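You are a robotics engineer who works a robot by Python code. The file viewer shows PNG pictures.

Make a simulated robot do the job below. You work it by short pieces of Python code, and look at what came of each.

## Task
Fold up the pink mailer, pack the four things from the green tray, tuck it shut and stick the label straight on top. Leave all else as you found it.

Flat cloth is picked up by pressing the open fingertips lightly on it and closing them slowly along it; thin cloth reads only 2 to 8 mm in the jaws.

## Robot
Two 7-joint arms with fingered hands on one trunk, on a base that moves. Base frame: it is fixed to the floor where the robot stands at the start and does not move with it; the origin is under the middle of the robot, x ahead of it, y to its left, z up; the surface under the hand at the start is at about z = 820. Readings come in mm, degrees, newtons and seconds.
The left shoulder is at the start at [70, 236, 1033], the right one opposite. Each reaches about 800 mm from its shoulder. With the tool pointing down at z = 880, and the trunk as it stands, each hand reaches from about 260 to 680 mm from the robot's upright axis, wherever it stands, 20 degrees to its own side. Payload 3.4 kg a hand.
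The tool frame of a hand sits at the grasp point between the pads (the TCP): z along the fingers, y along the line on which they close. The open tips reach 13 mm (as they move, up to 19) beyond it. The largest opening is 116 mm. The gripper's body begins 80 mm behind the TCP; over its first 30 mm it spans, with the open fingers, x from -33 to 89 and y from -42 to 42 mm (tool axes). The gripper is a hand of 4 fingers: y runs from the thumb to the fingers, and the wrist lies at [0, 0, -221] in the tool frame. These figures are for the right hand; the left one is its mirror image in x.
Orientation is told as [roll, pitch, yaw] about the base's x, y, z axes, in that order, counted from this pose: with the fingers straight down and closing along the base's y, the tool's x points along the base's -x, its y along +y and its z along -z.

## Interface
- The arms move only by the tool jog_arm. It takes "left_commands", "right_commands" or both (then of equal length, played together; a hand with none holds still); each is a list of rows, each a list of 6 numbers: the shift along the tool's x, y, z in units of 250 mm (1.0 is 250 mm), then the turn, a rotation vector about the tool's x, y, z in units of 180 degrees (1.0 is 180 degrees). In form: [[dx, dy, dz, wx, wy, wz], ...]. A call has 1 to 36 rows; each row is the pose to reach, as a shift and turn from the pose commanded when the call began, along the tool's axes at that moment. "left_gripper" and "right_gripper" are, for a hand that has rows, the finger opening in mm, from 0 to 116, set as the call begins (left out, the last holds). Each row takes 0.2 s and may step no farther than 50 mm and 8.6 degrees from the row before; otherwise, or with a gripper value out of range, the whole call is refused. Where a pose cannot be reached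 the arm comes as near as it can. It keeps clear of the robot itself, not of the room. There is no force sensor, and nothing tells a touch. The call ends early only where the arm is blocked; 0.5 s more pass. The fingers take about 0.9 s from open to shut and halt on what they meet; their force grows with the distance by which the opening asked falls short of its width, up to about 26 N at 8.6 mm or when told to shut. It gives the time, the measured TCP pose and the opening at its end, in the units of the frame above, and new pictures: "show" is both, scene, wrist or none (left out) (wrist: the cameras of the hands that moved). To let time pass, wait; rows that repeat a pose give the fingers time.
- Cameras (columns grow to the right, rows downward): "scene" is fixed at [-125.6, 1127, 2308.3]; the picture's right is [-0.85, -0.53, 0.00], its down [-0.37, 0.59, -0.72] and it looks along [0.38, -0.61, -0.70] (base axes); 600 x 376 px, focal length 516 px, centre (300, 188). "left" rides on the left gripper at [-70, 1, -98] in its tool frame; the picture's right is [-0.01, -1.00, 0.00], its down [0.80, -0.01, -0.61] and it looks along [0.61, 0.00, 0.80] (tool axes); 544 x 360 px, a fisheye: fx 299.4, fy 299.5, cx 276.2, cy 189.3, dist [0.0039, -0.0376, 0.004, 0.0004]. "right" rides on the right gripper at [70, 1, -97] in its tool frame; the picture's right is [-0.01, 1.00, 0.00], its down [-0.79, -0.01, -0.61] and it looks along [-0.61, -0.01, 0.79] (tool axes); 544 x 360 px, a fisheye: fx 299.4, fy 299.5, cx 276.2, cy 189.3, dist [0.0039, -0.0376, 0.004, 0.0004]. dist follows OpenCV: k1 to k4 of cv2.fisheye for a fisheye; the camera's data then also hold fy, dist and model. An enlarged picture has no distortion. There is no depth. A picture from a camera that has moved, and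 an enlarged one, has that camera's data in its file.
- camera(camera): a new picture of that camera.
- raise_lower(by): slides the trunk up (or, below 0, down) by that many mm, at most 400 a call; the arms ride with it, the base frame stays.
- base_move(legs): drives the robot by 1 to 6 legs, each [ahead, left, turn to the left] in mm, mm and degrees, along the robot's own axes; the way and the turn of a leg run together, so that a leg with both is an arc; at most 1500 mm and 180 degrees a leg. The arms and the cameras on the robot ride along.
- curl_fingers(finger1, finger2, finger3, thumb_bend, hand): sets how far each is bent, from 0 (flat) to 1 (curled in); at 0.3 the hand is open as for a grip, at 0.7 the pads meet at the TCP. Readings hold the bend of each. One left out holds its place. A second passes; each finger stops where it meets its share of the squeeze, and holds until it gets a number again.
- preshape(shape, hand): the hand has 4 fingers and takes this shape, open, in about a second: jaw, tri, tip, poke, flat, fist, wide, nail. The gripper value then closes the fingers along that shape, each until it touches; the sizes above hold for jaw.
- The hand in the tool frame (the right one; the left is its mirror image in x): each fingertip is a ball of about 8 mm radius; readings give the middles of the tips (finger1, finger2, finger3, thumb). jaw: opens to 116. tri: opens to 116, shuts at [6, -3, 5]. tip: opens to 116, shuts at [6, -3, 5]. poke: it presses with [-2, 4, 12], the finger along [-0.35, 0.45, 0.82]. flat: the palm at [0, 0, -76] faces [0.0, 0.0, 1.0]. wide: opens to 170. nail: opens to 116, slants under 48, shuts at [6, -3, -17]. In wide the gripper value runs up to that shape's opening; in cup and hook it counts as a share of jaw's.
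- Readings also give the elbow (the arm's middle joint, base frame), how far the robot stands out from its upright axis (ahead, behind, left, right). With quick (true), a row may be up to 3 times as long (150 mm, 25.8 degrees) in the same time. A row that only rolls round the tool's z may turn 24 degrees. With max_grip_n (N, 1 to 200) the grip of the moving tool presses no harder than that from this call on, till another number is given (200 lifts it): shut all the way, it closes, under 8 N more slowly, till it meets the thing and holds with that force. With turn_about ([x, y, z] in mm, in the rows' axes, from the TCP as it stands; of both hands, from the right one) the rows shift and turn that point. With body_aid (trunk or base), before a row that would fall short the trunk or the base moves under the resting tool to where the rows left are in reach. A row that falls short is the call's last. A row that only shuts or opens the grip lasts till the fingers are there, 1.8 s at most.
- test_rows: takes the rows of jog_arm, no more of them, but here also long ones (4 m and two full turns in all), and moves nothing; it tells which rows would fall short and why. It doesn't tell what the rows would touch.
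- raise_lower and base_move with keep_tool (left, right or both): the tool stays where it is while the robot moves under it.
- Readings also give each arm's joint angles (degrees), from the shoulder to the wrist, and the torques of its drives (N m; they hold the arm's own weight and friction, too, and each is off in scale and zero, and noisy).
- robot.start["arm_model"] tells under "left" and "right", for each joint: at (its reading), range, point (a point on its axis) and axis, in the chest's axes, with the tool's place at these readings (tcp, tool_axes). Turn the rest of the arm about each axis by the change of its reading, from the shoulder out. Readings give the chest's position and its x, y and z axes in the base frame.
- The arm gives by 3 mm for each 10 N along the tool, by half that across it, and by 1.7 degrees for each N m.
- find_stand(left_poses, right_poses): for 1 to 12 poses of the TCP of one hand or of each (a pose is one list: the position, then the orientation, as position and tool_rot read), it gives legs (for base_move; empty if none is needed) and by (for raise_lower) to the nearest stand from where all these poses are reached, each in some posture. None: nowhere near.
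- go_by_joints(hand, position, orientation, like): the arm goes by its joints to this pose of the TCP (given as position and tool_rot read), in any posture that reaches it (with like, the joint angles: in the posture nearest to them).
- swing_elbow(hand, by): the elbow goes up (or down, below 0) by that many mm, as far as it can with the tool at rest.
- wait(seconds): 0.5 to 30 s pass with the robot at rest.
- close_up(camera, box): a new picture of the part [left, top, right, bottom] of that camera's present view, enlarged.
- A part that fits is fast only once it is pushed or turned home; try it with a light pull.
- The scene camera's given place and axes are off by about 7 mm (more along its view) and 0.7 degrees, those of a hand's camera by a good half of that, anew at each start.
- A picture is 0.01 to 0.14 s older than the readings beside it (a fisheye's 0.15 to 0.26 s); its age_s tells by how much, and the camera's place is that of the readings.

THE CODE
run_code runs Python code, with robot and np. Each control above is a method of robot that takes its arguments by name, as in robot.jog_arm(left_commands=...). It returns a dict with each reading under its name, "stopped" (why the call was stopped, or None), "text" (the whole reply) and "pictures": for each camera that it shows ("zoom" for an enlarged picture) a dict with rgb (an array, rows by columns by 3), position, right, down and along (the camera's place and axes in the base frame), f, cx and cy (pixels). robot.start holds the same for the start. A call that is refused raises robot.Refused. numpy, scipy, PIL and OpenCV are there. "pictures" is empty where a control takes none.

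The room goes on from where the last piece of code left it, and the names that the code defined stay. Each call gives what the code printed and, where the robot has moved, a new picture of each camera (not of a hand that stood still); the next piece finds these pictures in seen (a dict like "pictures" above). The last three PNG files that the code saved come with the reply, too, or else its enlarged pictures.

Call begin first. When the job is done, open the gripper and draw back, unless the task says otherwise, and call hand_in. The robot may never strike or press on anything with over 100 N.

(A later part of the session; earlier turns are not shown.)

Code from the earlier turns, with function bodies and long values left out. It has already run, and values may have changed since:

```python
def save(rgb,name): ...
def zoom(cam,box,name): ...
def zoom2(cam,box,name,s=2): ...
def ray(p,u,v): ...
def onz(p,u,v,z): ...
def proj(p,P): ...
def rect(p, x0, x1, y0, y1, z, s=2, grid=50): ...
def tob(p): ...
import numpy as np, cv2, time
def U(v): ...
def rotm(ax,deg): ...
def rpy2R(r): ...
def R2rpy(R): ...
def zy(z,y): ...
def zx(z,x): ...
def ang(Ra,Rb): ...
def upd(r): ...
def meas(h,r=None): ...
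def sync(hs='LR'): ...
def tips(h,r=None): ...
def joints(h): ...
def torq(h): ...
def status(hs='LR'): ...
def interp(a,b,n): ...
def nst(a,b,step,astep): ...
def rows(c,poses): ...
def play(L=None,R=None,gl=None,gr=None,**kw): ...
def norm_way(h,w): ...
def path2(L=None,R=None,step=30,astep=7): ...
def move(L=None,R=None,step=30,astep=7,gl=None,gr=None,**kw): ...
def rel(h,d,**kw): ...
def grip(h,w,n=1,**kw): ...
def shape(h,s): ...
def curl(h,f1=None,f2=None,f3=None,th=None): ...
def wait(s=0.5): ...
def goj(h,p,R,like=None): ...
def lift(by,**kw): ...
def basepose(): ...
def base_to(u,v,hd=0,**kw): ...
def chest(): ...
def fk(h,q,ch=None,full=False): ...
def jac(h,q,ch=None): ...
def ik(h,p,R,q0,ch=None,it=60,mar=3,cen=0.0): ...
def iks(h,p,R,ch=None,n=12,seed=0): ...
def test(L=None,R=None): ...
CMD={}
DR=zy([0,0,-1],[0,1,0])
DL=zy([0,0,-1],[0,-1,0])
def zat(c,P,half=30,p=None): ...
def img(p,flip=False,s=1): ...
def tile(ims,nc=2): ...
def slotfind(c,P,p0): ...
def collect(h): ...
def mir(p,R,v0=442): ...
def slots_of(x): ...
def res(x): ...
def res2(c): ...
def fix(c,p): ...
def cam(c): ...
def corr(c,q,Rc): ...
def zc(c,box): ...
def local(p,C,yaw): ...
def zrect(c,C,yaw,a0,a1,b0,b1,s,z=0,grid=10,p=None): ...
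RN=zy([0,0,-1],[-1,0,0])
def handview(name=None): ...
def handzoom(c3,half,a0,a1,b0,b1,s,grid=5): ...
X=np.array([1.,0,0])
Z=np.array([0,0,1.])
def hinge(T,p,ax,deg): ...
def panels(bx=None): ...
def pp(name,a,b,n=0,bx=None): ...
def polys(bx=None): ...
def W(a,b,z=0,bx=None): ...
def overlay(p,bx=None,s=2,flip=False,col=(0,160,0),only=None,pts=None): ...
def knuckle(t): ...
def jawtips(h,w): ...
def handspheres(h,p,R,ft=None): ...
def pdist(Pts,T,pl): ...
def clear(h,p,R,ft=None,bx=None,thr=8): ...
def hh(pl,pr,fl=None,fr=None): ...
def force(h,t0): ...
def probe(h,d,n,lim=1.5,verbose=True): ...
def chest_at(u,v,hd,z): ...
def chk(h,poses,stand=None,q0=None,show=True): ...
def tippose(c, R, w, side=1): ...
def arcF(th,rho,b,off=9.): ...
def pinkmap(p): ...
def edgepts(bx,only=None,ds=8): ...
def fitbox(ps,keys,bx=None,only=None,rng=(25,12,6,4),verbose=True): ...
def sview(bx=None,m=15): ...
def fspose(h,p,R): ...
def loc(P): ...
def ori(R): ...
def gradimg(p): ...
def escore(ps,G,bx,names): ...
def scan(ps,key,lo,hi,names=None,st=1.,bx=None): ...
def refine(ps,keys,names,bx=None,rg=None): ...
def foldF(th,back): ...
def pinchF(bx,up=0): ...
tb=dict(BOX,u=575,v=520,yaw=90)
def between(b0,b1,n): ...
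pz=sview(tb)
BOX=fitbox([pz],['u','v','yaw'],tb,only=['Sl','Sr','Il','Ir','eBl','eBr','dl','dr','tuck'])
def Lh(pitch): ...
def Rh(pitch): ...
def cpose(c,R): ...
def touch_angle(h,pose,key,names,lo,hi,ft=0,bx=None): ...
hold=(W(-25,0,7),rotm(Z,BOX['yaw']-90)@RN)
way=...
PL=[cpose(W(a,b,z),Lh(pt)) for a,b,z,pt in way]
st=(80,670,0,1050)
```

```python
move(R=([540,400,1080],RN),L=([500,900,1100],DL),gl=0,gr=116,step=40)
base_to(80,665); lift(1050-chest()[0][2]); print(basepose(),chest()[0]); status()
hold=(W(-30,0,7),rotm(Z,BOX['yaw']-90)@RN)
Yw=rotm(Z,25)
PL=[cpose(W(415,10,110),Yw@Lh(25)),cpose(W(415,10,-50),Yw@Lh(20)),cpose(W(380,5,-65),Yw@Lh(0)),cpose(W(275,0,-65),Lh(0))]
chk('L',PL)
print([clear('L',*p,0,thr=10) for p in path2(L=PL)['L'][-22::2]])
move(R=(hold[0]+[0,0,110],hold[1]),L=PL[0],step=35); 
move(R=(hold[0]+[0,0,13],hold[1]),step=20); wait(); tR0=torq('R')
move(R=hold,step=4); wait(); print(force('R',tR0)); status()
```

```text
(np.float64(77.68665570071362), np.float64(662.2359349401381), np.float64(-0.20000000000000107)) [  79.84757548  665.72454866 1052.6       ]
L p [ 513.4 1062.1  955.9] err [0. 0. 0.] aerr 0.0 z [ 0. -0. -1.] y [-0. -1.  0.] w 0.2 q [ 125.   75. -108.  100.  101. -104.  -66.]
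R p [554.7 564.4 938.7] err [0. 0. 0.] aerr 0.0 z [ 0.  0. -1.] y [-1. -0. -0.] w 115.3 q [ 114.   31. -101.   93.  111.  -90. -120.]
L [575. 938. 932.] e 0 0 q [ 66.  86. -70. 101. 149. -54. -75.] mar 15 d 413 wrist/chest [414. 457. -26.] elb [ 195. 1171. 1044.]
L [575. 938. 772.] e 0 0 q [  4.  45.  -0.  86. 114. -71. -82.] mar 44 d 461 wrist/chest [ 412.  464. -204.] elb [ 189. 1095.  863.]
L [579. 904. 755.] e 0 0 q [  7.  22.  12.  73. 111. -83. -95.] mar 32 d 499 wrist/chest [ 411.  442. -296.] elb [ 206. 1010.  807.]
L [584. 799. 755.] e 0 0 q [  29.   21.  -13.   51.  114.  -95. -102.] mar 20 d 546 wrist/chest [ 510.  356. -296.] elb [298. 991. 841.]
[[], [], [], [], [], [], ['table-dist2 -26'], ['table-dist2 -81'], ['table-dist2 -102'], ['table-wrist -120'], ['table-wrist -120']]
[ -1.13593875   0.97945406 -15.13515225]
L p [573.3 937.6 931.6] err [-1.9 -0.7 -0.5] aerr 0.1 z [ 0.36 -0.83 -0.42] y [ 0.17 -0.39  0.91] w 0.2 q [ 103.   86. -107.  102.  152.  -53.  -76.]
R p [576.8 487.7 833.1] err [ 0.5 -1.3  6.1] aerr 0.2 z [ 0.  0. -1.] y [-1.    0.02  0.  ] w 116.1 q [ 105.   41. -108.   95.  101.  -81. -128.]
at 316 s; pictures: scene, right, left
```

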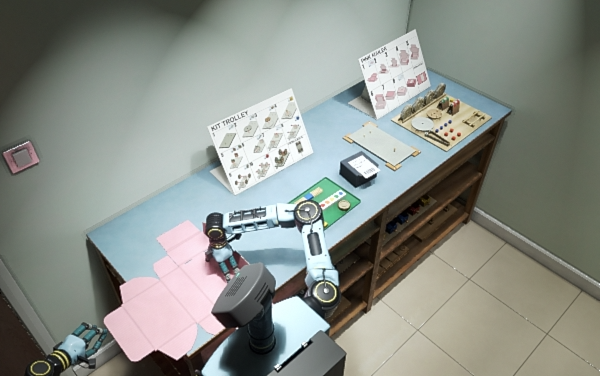

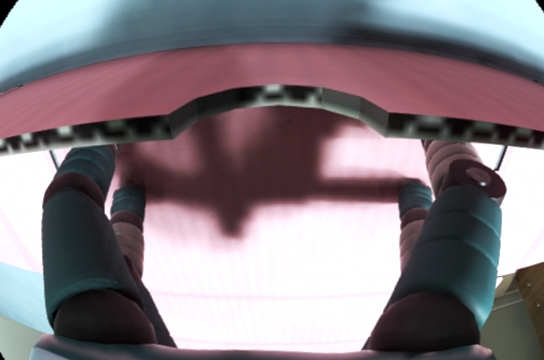

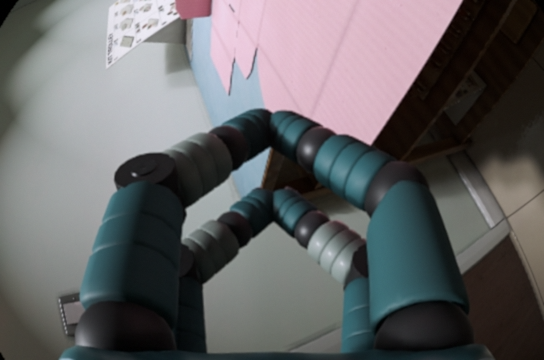

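```python
move(L=PL[1:],step=20); status('L'); tL=torq('L')
way=[(275,0,0,0),(275,0,66,0),(220,0,64,0),(170,0,62,5)]
for a,b,z,pt in way:
    move(L=cpose(W(a,b,z),Lh(pt)),step=10); print(force('R',tR0).round(1),(meas('L')[0]-CMD['L'][0]).round(1))
BOX['B']=41; pz=sview(); BOX=fitbox([pz],['u','v','yaw'],only=['Sl','Sr','Il','Ir']); BOX['B']=scan([pz],'B',20,60,['eBl','eBr','dl','dr','tuck']); save(overlay(pz),'a.png'); status()
```

```text
L p [585.2 801.1 755.3] err [1.4 2.1 0.3] aerr 0.3 z [-0.03 -1.   -0.  ] y [-0. -0.  1.] w 0.2 q [  35.   32.  -38.   51.  137.  -86. -107.]
[ -0.8  -0.4 -15.6] [ 0.5  0.7 -0.7]
[ -0.3  -0.4 -15.5] [ 0.9  0.4 -1.6]
[ -1.   -0.3 -15.4] [ 0.  -1.6  0.6]
[  0.1   0.8 -16.4] [-0.6 -0.5 -1.4]
fit {'u': 577.52, 'v': 519.46, 'yaw': 88.54} n 32 med 0.14 inl 1.00
scan B 41.0 peak 18.6 med 8.6
L p [580.7 693.4 881. ] err [-0.6 -0.5 -1.4] aerr 0.2 z [-0.03 -1.   -0.09] y [-0.   -0.09  1.  ] w 0.2 q [ 40.  36. -42.  85. 132. -63. -80.]
R p [576.5 487.9 833.3] err [ 0.2 -1.1  6.3] aerr 0.2 z [ 0.  0. -1.] y [-1.    0.02  0.  ] w 115.6 q [ 105.   41. -109.   95.  101.  -80. -128.]
at 328 s; pictures: scene, left, a.png
```

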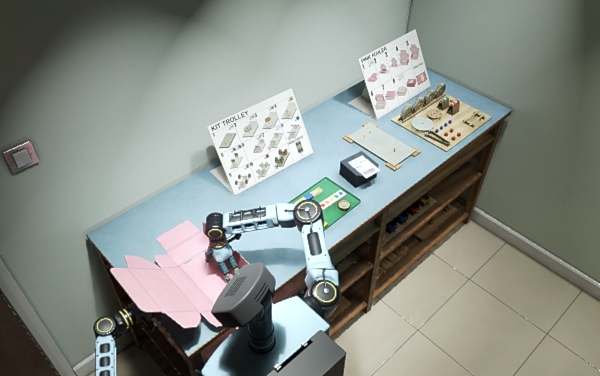

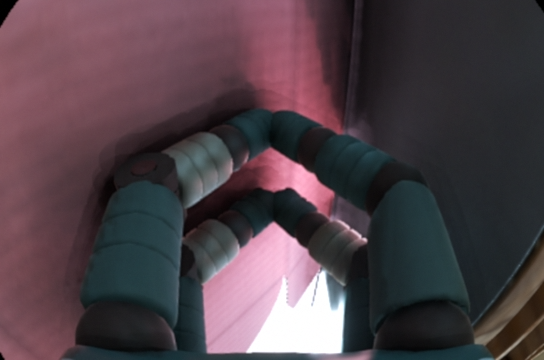

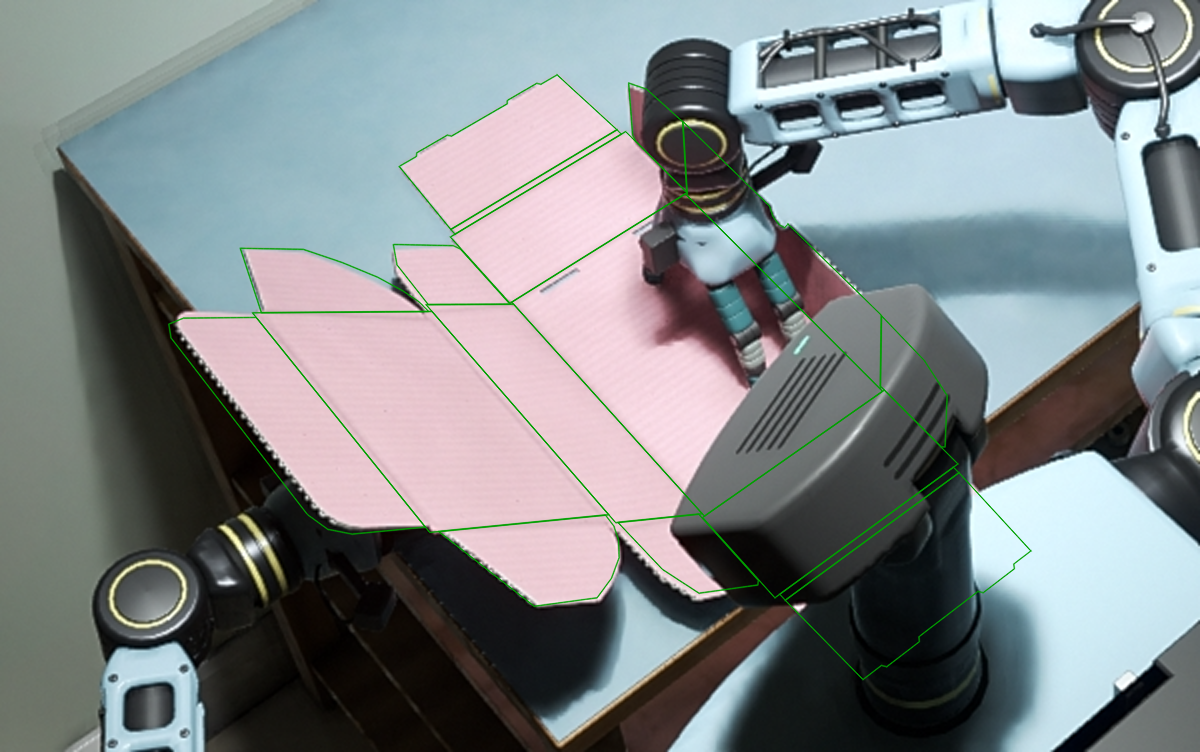

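```python
rel('R',[0,0,-1.5])
for a,b,z,pt in [(130,0,62,10),(100,0,62,15),(87,0,62,20),(78,0,62,25)]:
    move(L=cpose(W(a,b,z),Lh(pt)),step=8); print(force('R',tR0).round(1),(meas('L')[0]-CMD['L'][0]).round(1))
BOX['B']=98; pz=sview(); BOX=fitbox([pz],['u','v','yaw'],only=['Sl','Sr','Il','Ir']); BOX['B']=scan([pz],'B',80,110,['eBl','eBr','dl','dr','tuck']); save(overlay(pz),'a.png'); status()
save(overlay(cam('left')),'b.png')
```

```text
[ -1.4   1.1 -18.7] [-1.4  0.8  0.7]
[ -1.3   0.2 -18.9] [-2.   0.6 -0.1]
[ -1.8   0.7 -17.8] [-0.7  0.2  0.1]
[ -1.7  -0.2 -18. ] [-1.   1.1 -0.2]
fit {'u': 577.44, 'v': 519.65, 'yaw': 88.61} n 24 med 0.00 inl 1.00
scan B 99.0 peak 27.7 med 7.7
L p [578.6 603.1 883.9] err [-1.   1.1 -0.2] aerr 0.1 z [-0.02 -0.91 -0.42] y [-0.01 -0.42  0.91] w 0.2 q [ 58.  29. -60.  88. 110. -55. -54.]
R p [576.6 487.2 832.7] err [ 0.3 -1.8  7.2] aerr 0.2 z [ 0.  0. -1.] y [-1.    0.02 -0.  ] w 115.7 q [ 105.   41. -109.   95.  101.  -80. -127.]
at 333 s; pictures: scene, left, a.png, b.png
```

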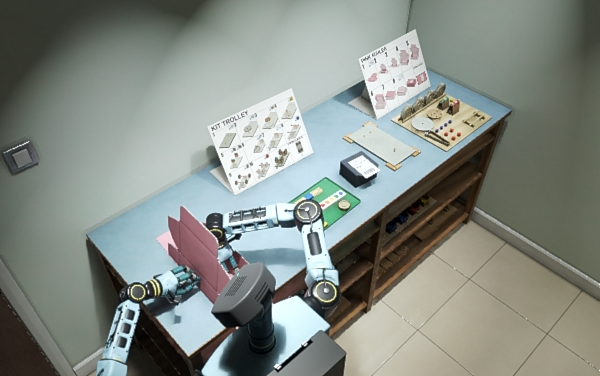

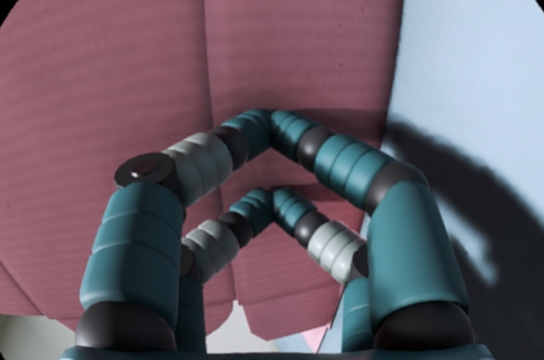

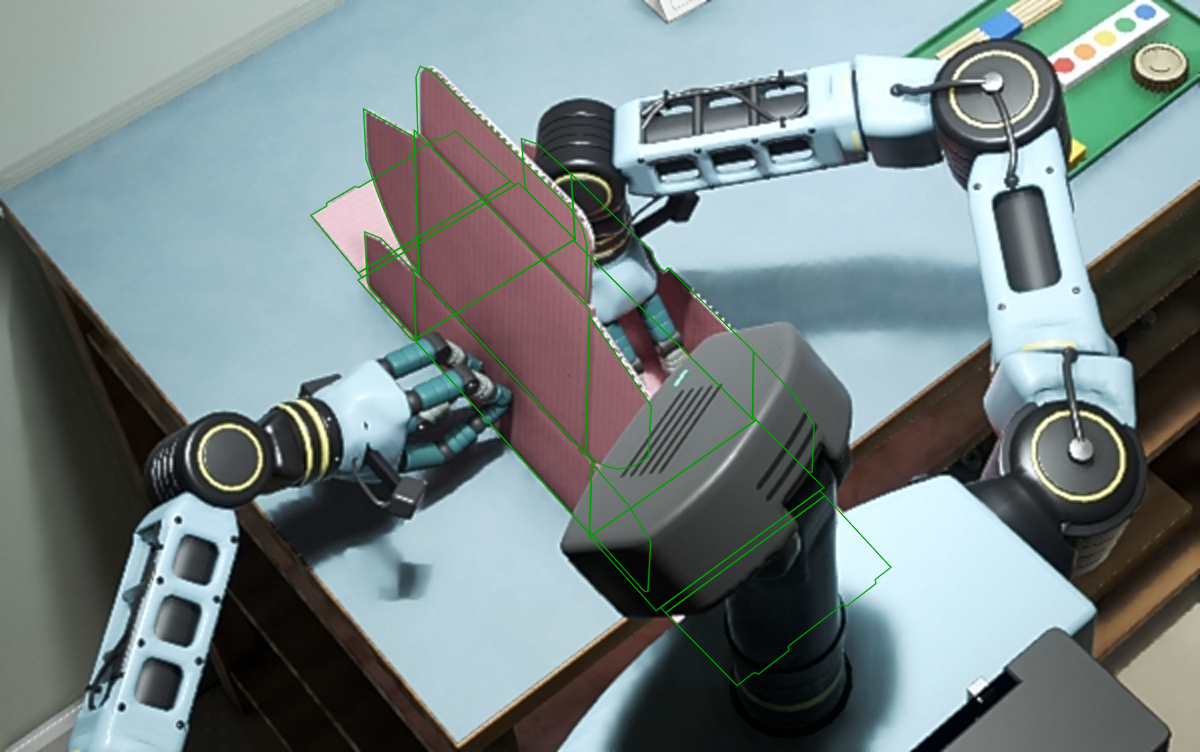

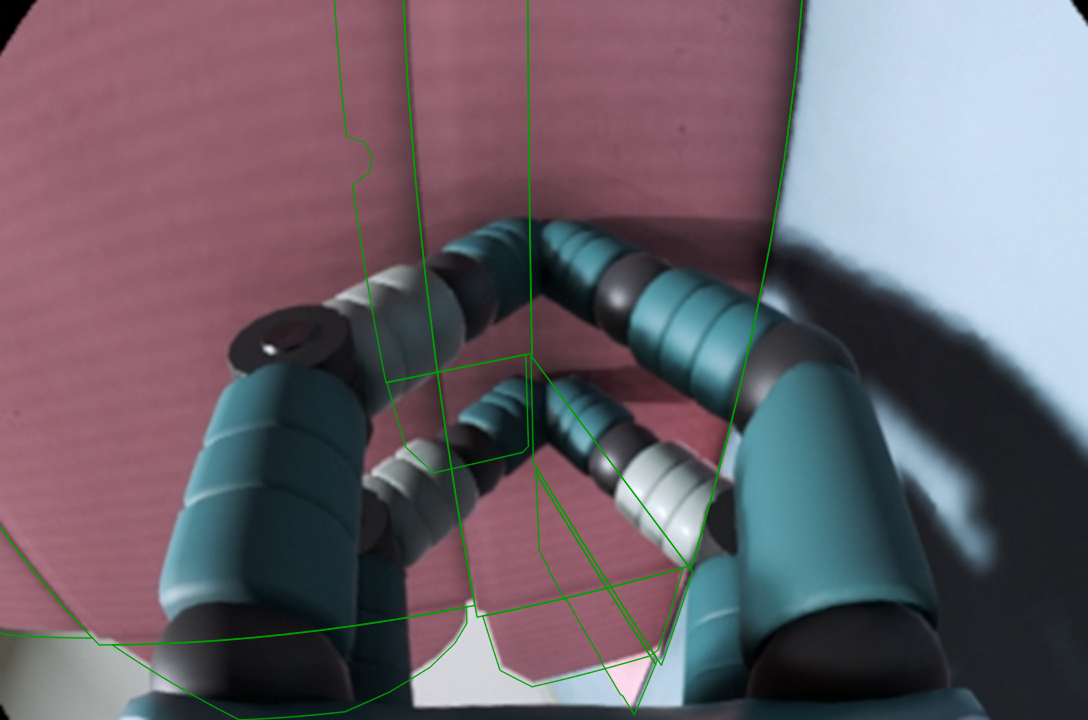

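```python
move(L=[cpose(W(a,0,62),Lh(pt)) for a,pt in [(100,15),(130,10),(160,5)]],step=8); wait(1)
pz=sview(dict(BOX,B=60)); BOX['B']=scan([pz],'B',40,90,['eBl','eBr','dl','dr','tuck']); save(overlay(pz),'a.png')
rel('R',[0,0,110],step=20)
def pushF(th,rho=64,pt=25): return cpose(pp('F',-76.5-rho,0,-12,dict(BOX,F=th)),Rh(pt))
def pushB(th,rho=64,pt=25): return cpose(pp('B',76.5+rho,0,-12,dict(BOX,B=th)),Lh(pt))
PR=[cpose(W(-130,0,130),Rh(25)),cpose(W(-115,0,64),Rh(25)),pushF(85),pushF(130)]
st=(80,540,0,1100)
chk('R',PR,st); chk('L',[pushB(60,64,10),pushB(130)],st)
for th in(110,130,138): print(clear('R',*pushF(th),0,dict(BOX,F=th,B=th,lid=5),25),clear('L',*pushB(th),0,dict(BOX,F=th,B=th),10))
```

```text
scan B 55.0 peak 20.5 med 4.9
R [574. 385. 952.] e 0 0 q [ 44.  55. -38.  92. 124. -74. -67.] mar 40 d 441 wrist/chest [ 489. -355.  -54.] elb [285.  90. 992.]
R [575. 400. 886.] e 0 0 q [ 31.  43. -26.  89. 111. -78. -70.] mar 37 d 451 wrist/chest [ 490. -340. -120.] elb [278. 125. 935.]
R [575. 421. 886.] e 0 0 q [ 31.  40. -25.  91. 107. -77. -68.] mar 38 d 447 wrist/chest [ 490. -320. -121.] elb [282. 137. 926.]
R [576. 471. 880.] e 0 0 q [ 32.  35. -29.  92. 102. -73. -64.] mar 42 d 444 wrist/chest [ 491. -270. -127.] elb [293. 158. 916.]
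L [580. 643. 871.] e 0 0 q [ 27.  29. -19.  78. 113. -83. -82.] mar 32 d 486 wrist/chest [ 506.  321. -191.] elb [284. 899. 896.]
L [579. 569. 880.] e 0 0 q [ 36.  30. -33.  88. 100. -73. -64.] mar 42 d 454 wrist/chest [ 504.  229. -127.] elb [312. 896. 917.]
['F-tip0 2'] ['B-tip0 2', 'lid-tip0 6']
['F-tip3 1', 'lid-dist1 20'] ['B-tip3 1', 'lid-tip0 8']
['F-tip3 -0', 'lid-dist1 -5', 'tuck-body 13'] ['B-tip3 -0', 'lid-tip0 9']
at 339 s; pictures: scene, right, left, a.png
```

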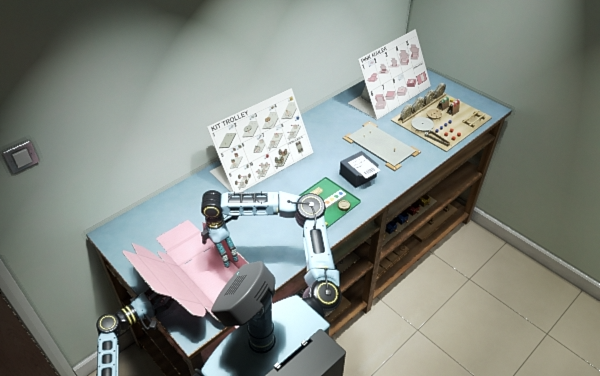

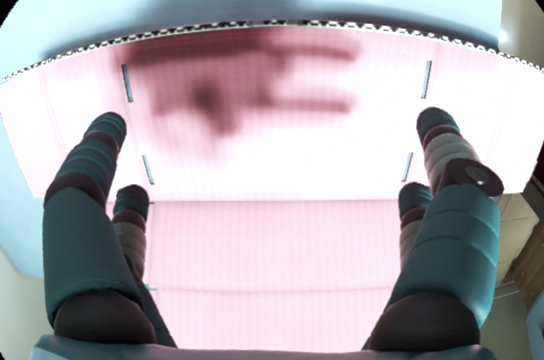

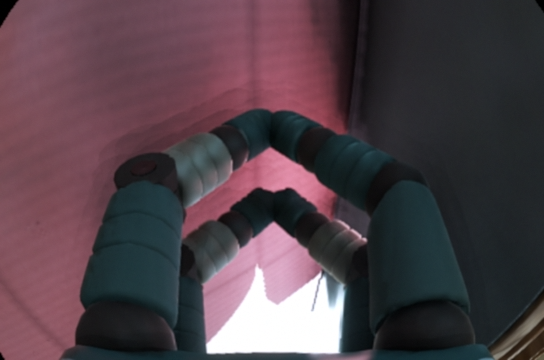

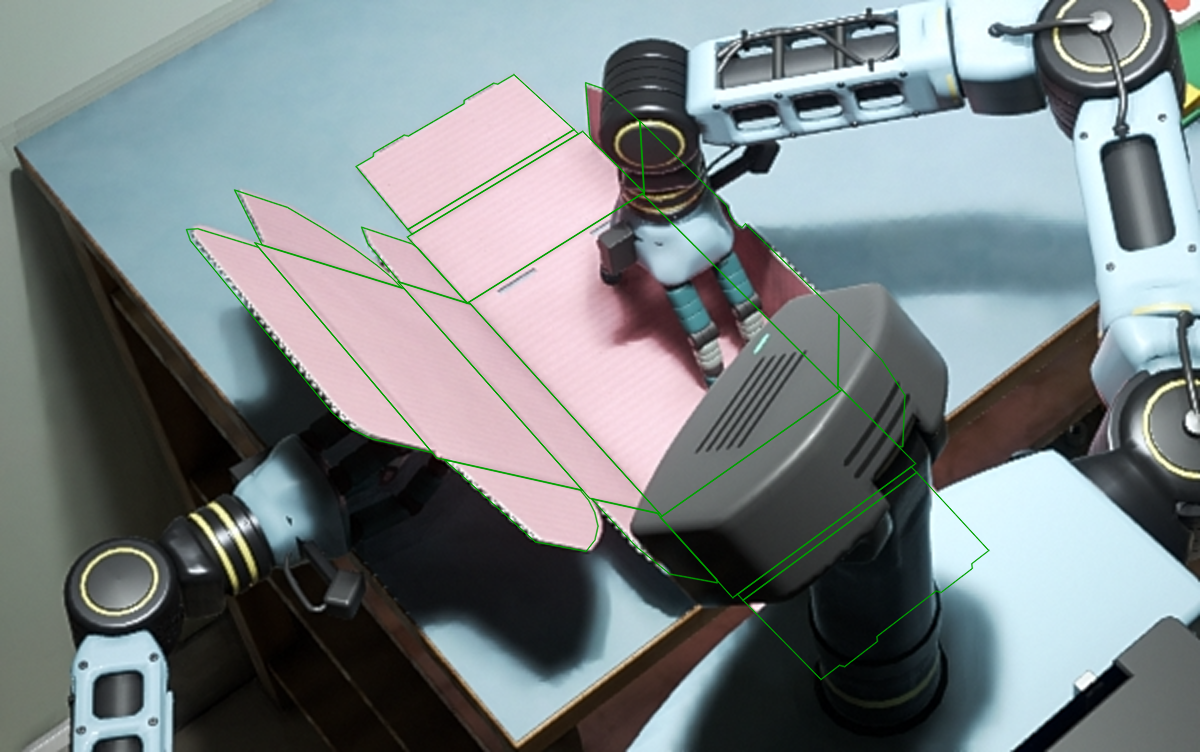

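```python
move(R=(W(-120,0,140),None),gr=0,step=25)
move(R=cpose(W(-130,0,130),Rh(20)),step=25); move(R=cpose(W(-112,0,68),Rh(17)),step=15); move(R=pushF(82,68,15),L=pushB(52,76,8),step=8); wait(); status()
def squeeze(bs,fs,rbs):
    move(L=[pushB(b,r,min(25,8+(b-52)*0.35)) for b,r in zip(bs,rbs)],R=[pushF(f,68,15) for f in fs],step=6)
squeeze(np.linspace(57,105,11),np.linspace(88,124,11),np.linspace(75,60,11)); wait(); status()
BOX.update(B=105,F=122)
pz=sview(); BOX=fitbox([pz],['u','v','yaw'],only=['Sl','Sr','Il','Ir']); BOX['B']=scan([pz],'B',85,120,['eBl','eBr','dl','dr','tuck']); 
pr=cam('right'); BOX['F']=scan([pr,pz],'F',100,140,['F','eFl','eFr'])
save(overlay(pz),'a.png'); save(overlay(pr),'b.png')
```

```text
L p [580.7 658.9 872. ] err [-0.1  1.6 -2. ] aerr 0.0 z [-0.02 -0.99 -0.14] y [-0.   -0.14  0.99] w 0.2 q [ 43.  34. -47.  87. 127. -58. -76.]
R p [574.8 415.7 887.9] err [-0.1 -1.3  0.1] aerr 0.4 z [ 0.02  0.97 -0.26] y [0.01 0.26 0.97] w 0.2 q [ 57.  66. -62.  77. 154. -80. -93.]
L p [582.  597.5 883.7] err [ 2.7  0.8 -0.3] aerr 0.1 z [-0.02 -0.91 -0.42] y [-0.01 -0.42  0.91] w 0.2 q [ 59.  29. -60.  89. 110. -55. -53.]
R p [575.7 464.8 885.2] err [-0.5 -1.6  0. ] aerr 0.2 z [ 0.02  0.96 -0.26] y [0.01 0.26 0.97] w 0.2 q [ 53.  64. -58.  84. 150. -72. -89.]
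fit {'u': 578.34, 'v': 515.19, 'yaw': 89.66} n 25 med 0.03 inl 1.00
scan B 100.0 peak 27.2 med 6.7
scan F 128.0 peak 9.6 med 3.6
at 354 s; pictures: scene, right, left, a.png, b.png
```

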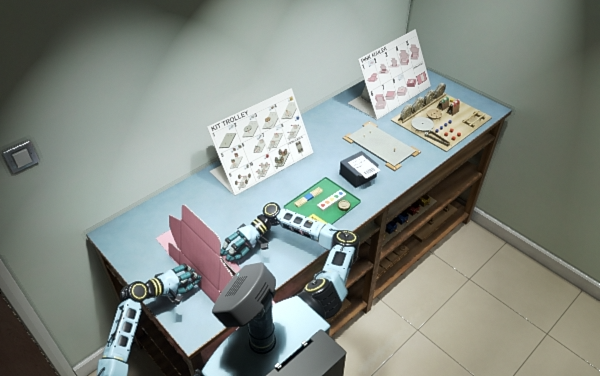

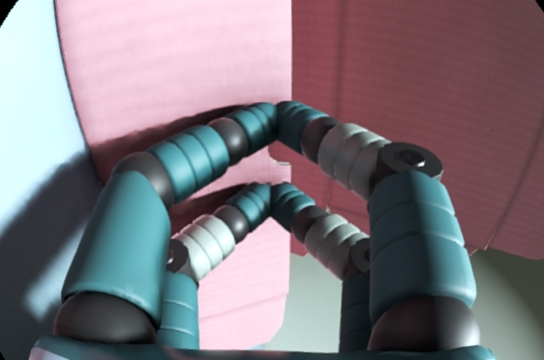

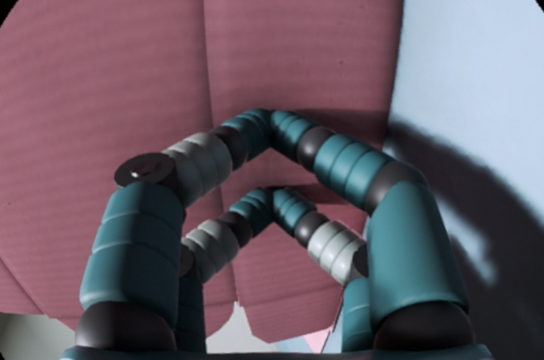

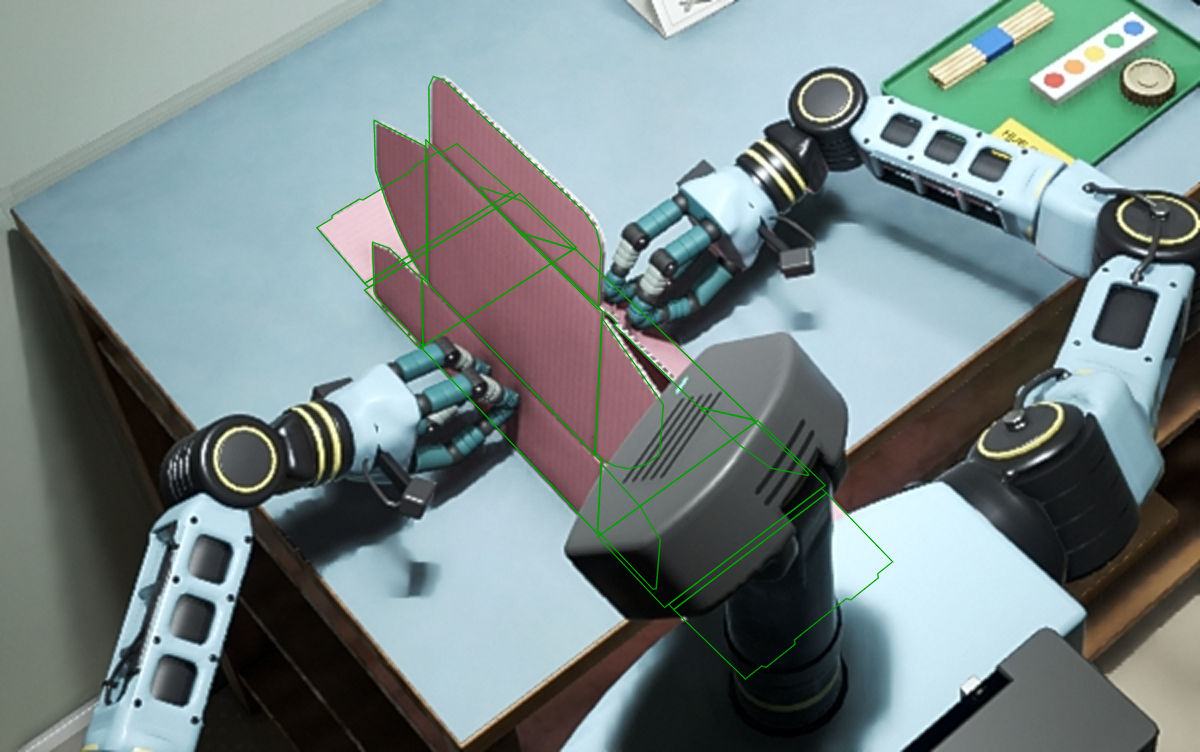

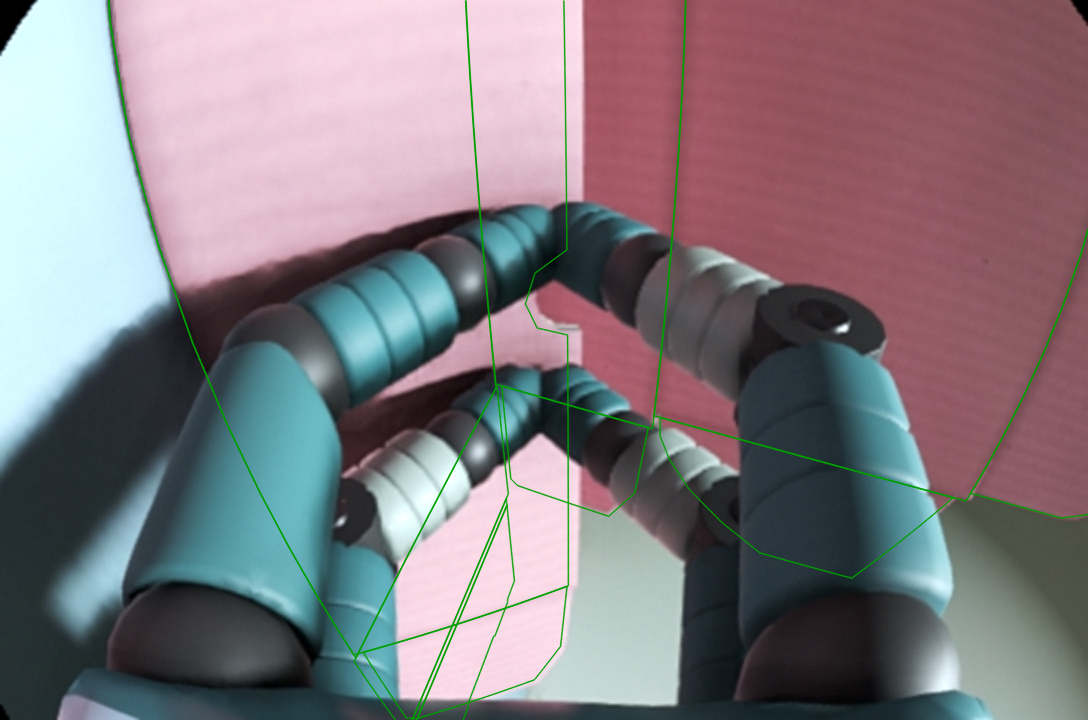

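```python
move(R=pushF(127,60,20),L=pushB(100,70),step=4)
for th in (115,129):
    move(L=[pushB(t,70) for t in np.linspace(BOX['B'],th,5)[1:]],step=5); wait(); BOX['B']=th
    pz=sview(); BOX=fitbox([pz],['u','v','yaw'],only=['Sl','Sr','Il','Ir']); pl=cam('left'); pr=cam('right')
    BOX['B']=scan([pz,pl],'B',th-20,th+10,['eBl','eBr']); BOX['lid']=scan([pz,pr],'lid',-15,15,['dl','dr','tuck'])
    BOX['F']=scan([pr,pz],'F',115,145,['F','eFl','eFr'])
save(overlay(pz),'a.png'); save(overlay(pr),'b.png'); save(overlay(pl),'c.png'); status()
```

```text
fit {'u': 578.36, 'v': 515.63, 'yaw': 89.64} n 29 med 0.01 inl 0.97
scan B 116.0 peak 6.3 med 2.2
scan lid -2.0 peak 18.6 med 5.4
scan F 124.0 peak 4.5 med 2.0
fit {'u': 578.81, 'v': 515.29, 'yaw': 89.73} n 33 med 0.02 inl 0.97
scan B 128.0 peak 4.7 med 2.4
scan lid 1.0 peak 17.1 med 8.3
scan F 124.0 peak 6.8 med 2.3
L p [579.3 561.8 883.9] err [ 0.6 -0.1 -1. ] aerr 0.1 z [-0.01 -0.91 -0.42] y [-0.   -0.42  0.91] w 0.2 q [ 60.  24. -62.  88. 105. -51. -48.]
R p [576.8 459.1 877.3] err [-1.2 -1.4 -0.4] aerr 0.4 z [ 0.    0.94 -0.34] y [0.01 0.34 0.94] w 0.2 q [ 55.  63. -59.  83. 146. -74. -87.]
at 359 s; pictures: scene, right, left, a.png, b.png, c.png
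```

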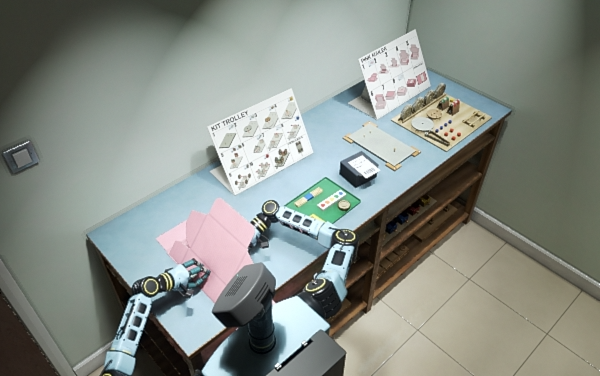

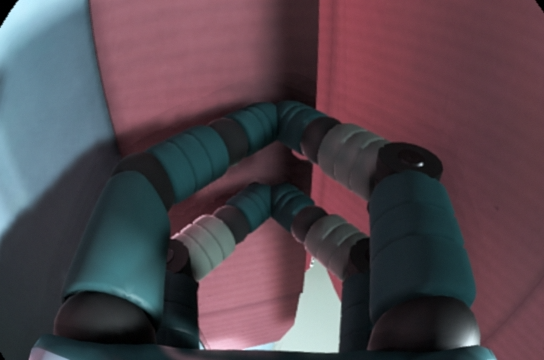

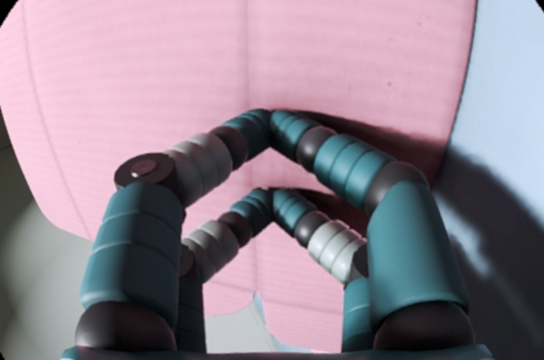

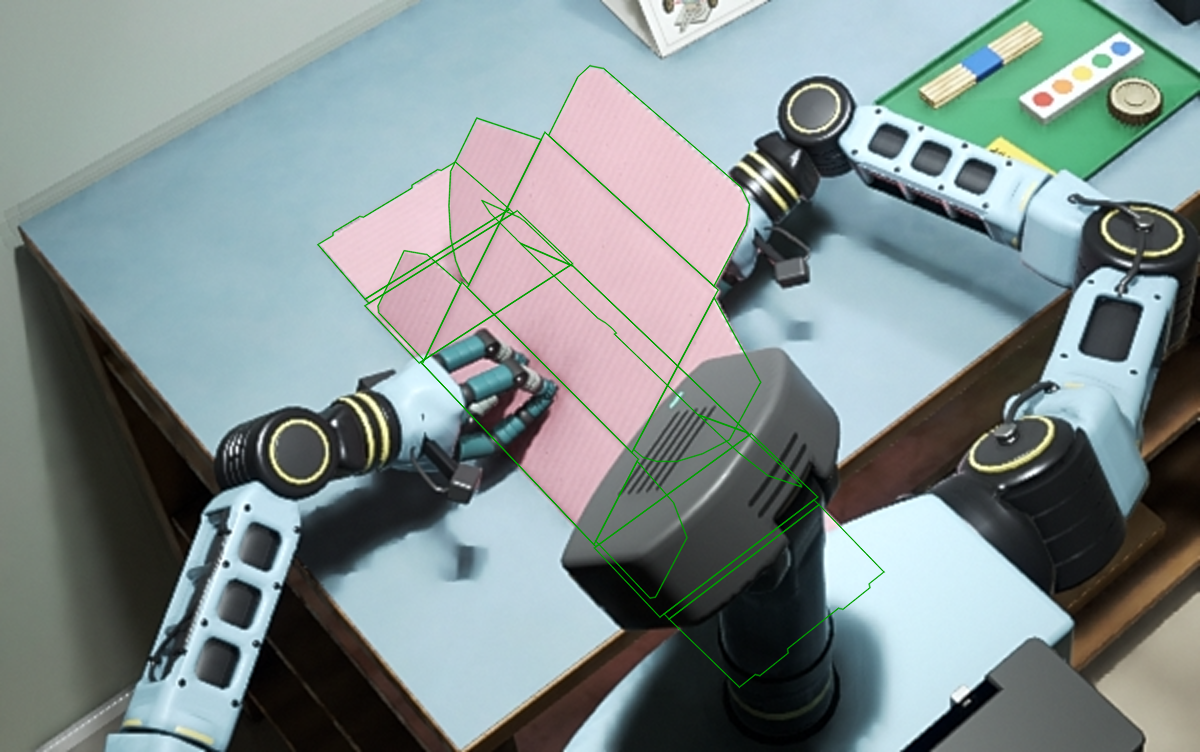

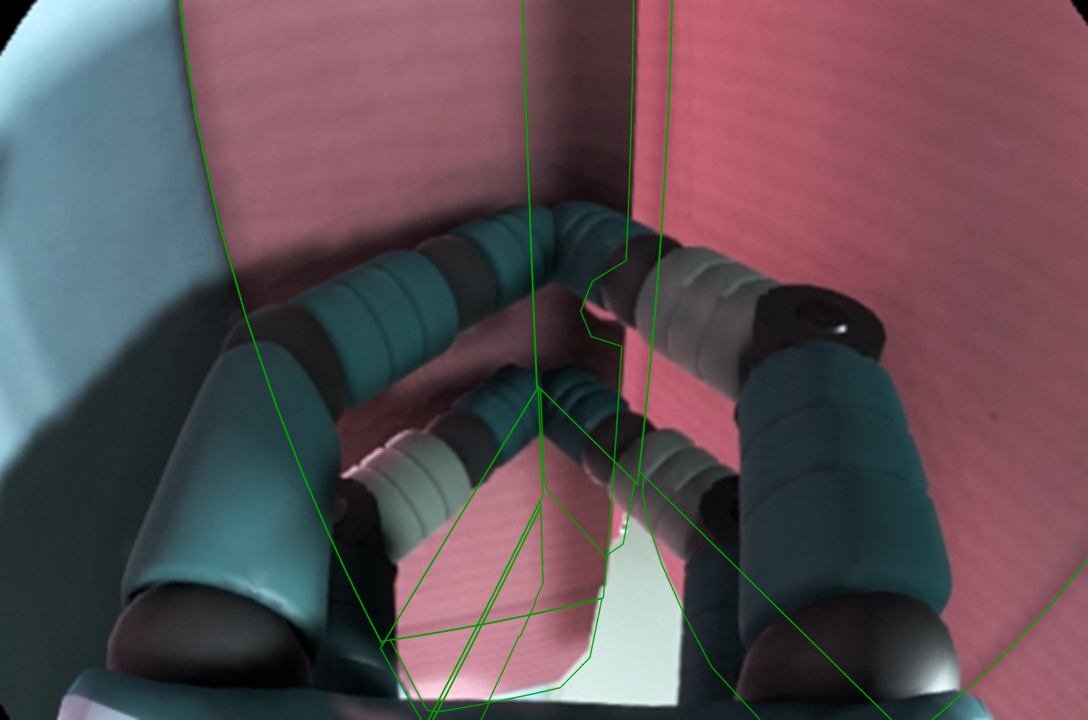

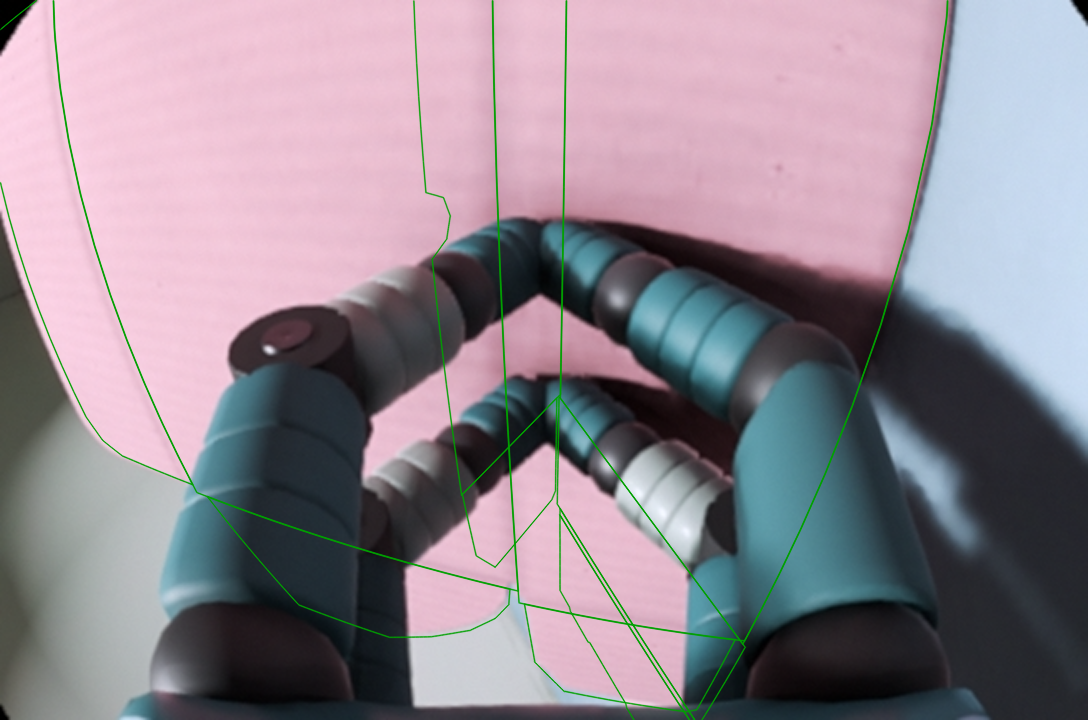

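```python
move(L=pushB(131.5,70),R=pushF(131,60,20),step=2); wait(1)
def release():
    ts=np.linspace(128,78,11)
    move(L=[pushB(t,70) for t in ts],R=[pushF(t,62,20) for t in ts],step=7)
    move(L=pushB(70,70,20),R=pushF(70,62,20),step=7); wait(1)
release()
def measFB():
    global BOX
    pz=sview(); BOX=fitbox([pz],['u','v','yaw'],only=['Sl','Sr','Il','Ir']); pl=cam('left'); pr=cam('right')
    BOX['lid']=0
    BOX['B']=scan([pz,pl,pr],'B',75,105,['eBl','eBr','dl','dr','tuck'],0.5); 
    BOX['F']=scan([pr,pz],'F',75,105,['F','eFl','eFr'],0.5)
    save(overlay(pz),'a.png'); save(overlay(pr),'b.png'); save(overlay(pl),'c.png')
BOX.update(B=90,F=90,lid=0); measFB()
```

```text
fit {'u': 578.46, 'v': 516.44, 'yaw': 89.52} n 22 med 0.04 inl 1.00
scan B 98.0 peak 49.8 med 12.5
scan F 101.5 peak 15.2 med 4.6
at 365 s; pictures: scene, right, left, a.png, b.png, c.png
```

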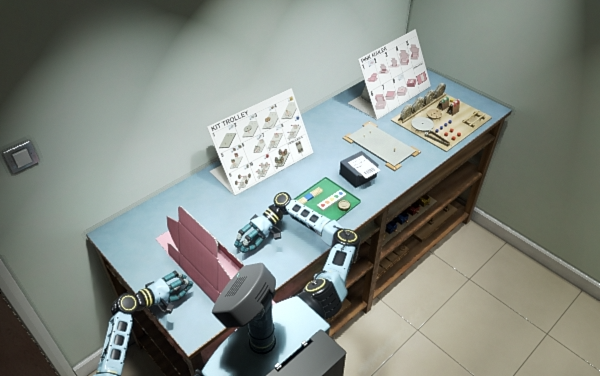

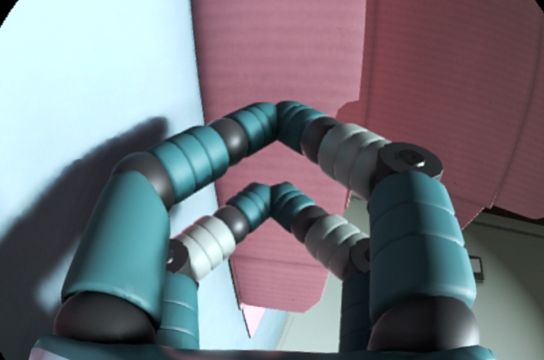

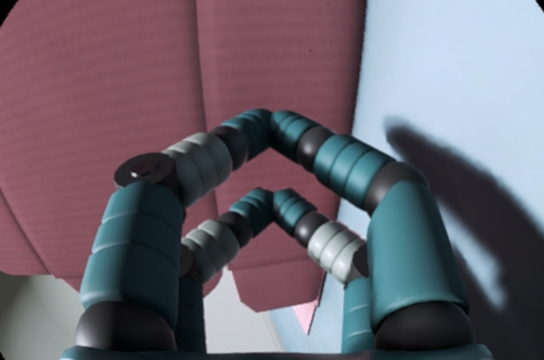

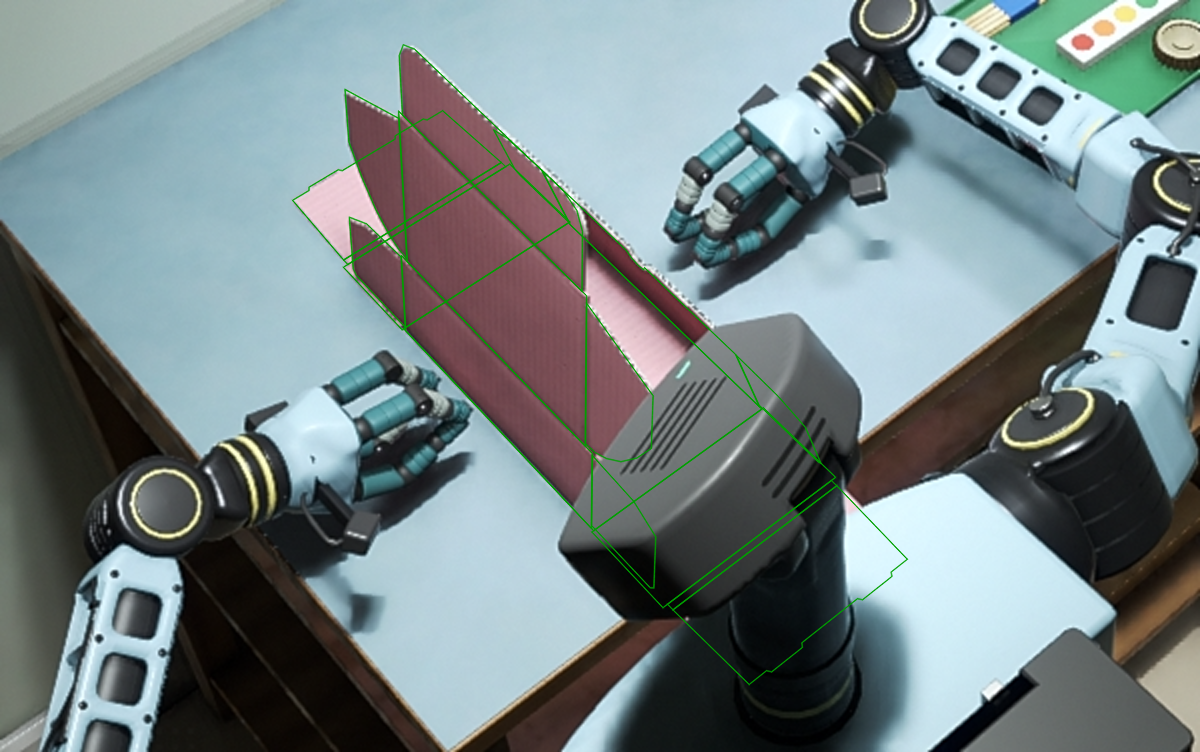

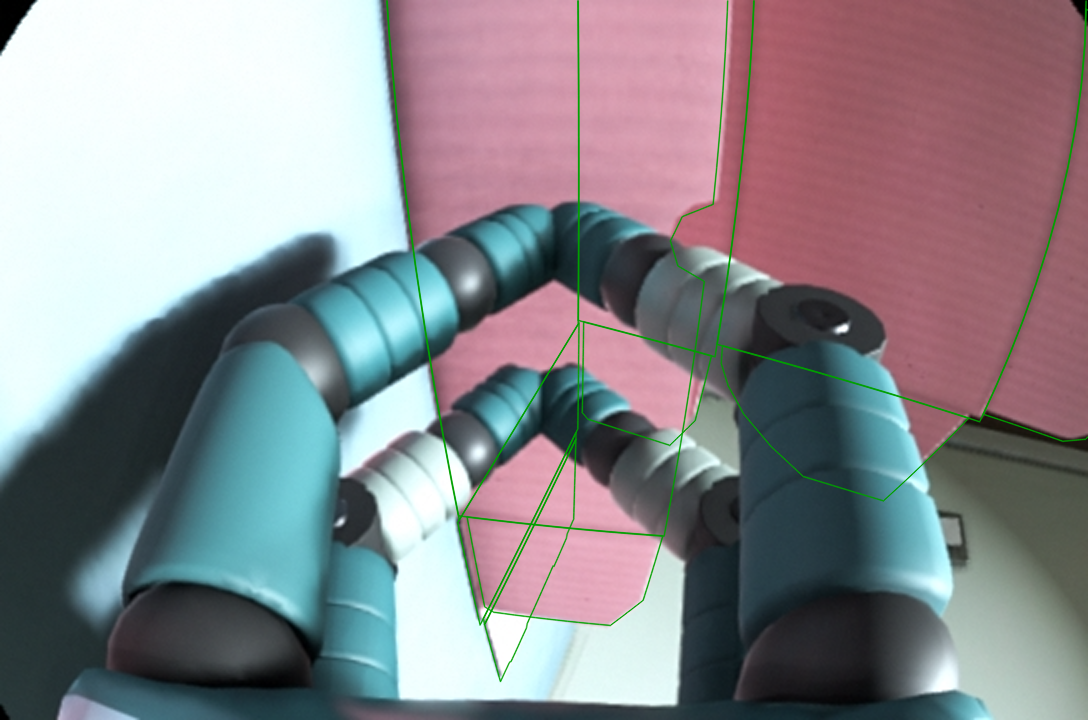

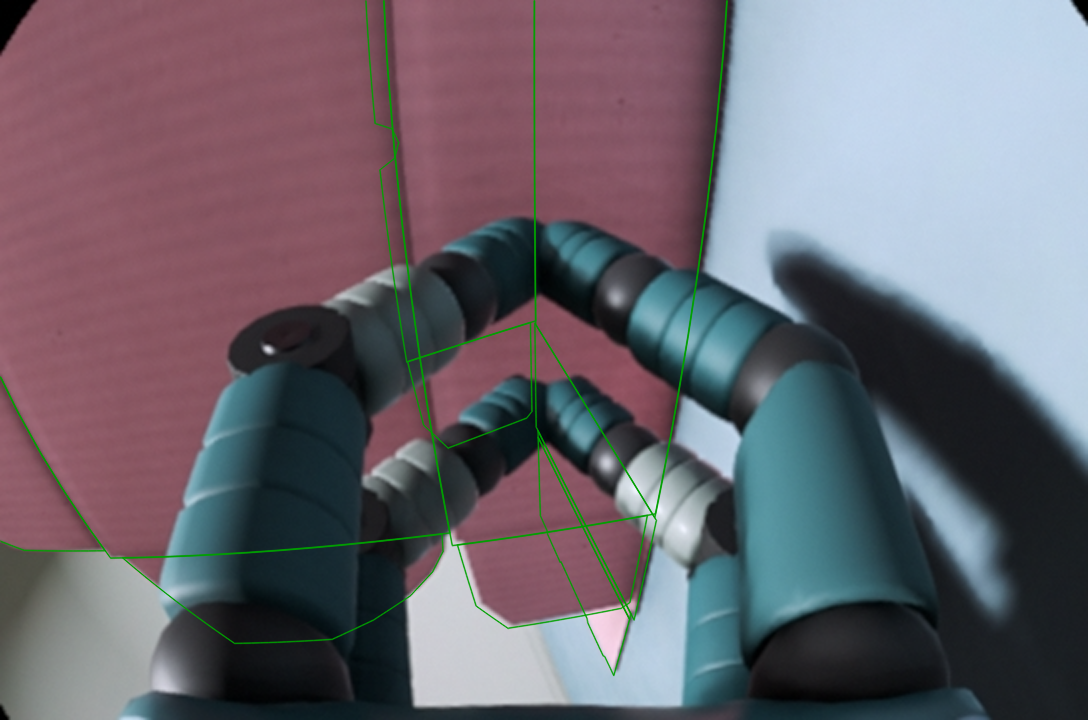

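```python
move(L=cpose(W(260,0,150),Lh(40)),R=cpose(W(-200,0,170),Rh(45)),step=30)
move(L=([520,900,1000],DL),R=([540,330,1000],DR),step=30,gr=40)
lift(1170-chest()[0][2])
move(L=([520,1000,1050],DL),R=([560,400,1050],DR),step=30)
base_to(40,560); print(basepose())
tb=dict(BOX,u=500,v=520,yaw=0)
chk('R',[pinchF(BOX,60),pinchF(BOX)]+[pinchF(b) for b in between(BOX,tb,3)])
print(clear('R',*pinchF(BOX),40,thr=30))
move(R=pinchF(BOX,80),step=30); move(R=pinchF(BOX),step=15); wait()
grip('R',0,3,max_grip_n=12); wait(); status('R')
move(R=[pinchF(b,2) for b in between(BOX,tb,18)],step=8,astep=2.5); wait(); status('R')
grip('R',40,4,max_grip_n=200); rel('R',[0,0,70],step=20)
pz=sview(tb); BOX=fitbox([pz],['u','v','yaw'],tb,only=['Sl','Sr','Il','Ir']); BOX['B']=scan([pz],'B',85,105,['eBl','eBr','dl','dr','tuck'],0.5); BOX['F']=scan([pz,cam('right')],'F',85,110,['F','eFl','eFr'],0.5);save(overlay(pz),'a.png')
```

```text
(np.float64(39.41486069788176), np.float64(565.1034496056157), np.float64(0.3999999999999986))
R [578. 451. 940.] e 0 0 q [ 91.  26. -93.  78.  91. -88. -38.] mar 27 d 485 wrist/chest [ 536. -111.   -9.] elb [ 368.  230. 1173.]
R [578. 451. 880.] e 0 0 q [ 82.  25. -91.  76.  84. -84. -38.] mar 31 d 490 wrist/chest [ 536. -111.  -69.] elb [ 367.  233. 1136.]
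R [519. 461. 880.] e 0 0 q [ 83.  31. -93.  94.  83. -83.   3.] mar 32 d 437 wrist/chest [ 477. -101.  -69.] elb [ 356.  206. 1139.]
R [469. 486. 880.] e 0 0 q [ 84.  31. -96. 104.  83. -83.  44.] mar 32 d 400 wrist/chest [427. -76. -70.] elb [ 357.  206. 1142.]
R [434. 520. 880.] e 0 0 q [ 85.  27. -97. 108.  83. -82.  82.] mar 33 d 385 wrist/chest [392. -42. -70.] elb [ 366.  226. 1144.]
['F-tip0 18']
R p [580.1 452.4 878.8] err [ 2.2  1.5 -0.9] aerr 0.2 z [ 0. -0. -1.] y [0.01 1.   0.  ] w 5.6 q [ 81.  26. -90.  77.  83. -84. -38.]
R p [434.8 521.9 882.3] err [0.3 1.9 0.6] aerr 0.4 z [ 0.01  0.   -1.  ] y [1.   0.   0.01] w 6.5 q [ 76.  28. -88. 109.  76. -89.  81.]
fit {'u': 508.85, 'v': 531.02, 'yaw': 4.64} n 27 med 0.04 inl 1.00
scan B 96.5 peak 31.6 med 11.7
scan F 91.0 peak 23.1 med 6.5
at 394 s; pictures: scene, right, left, a.png
```

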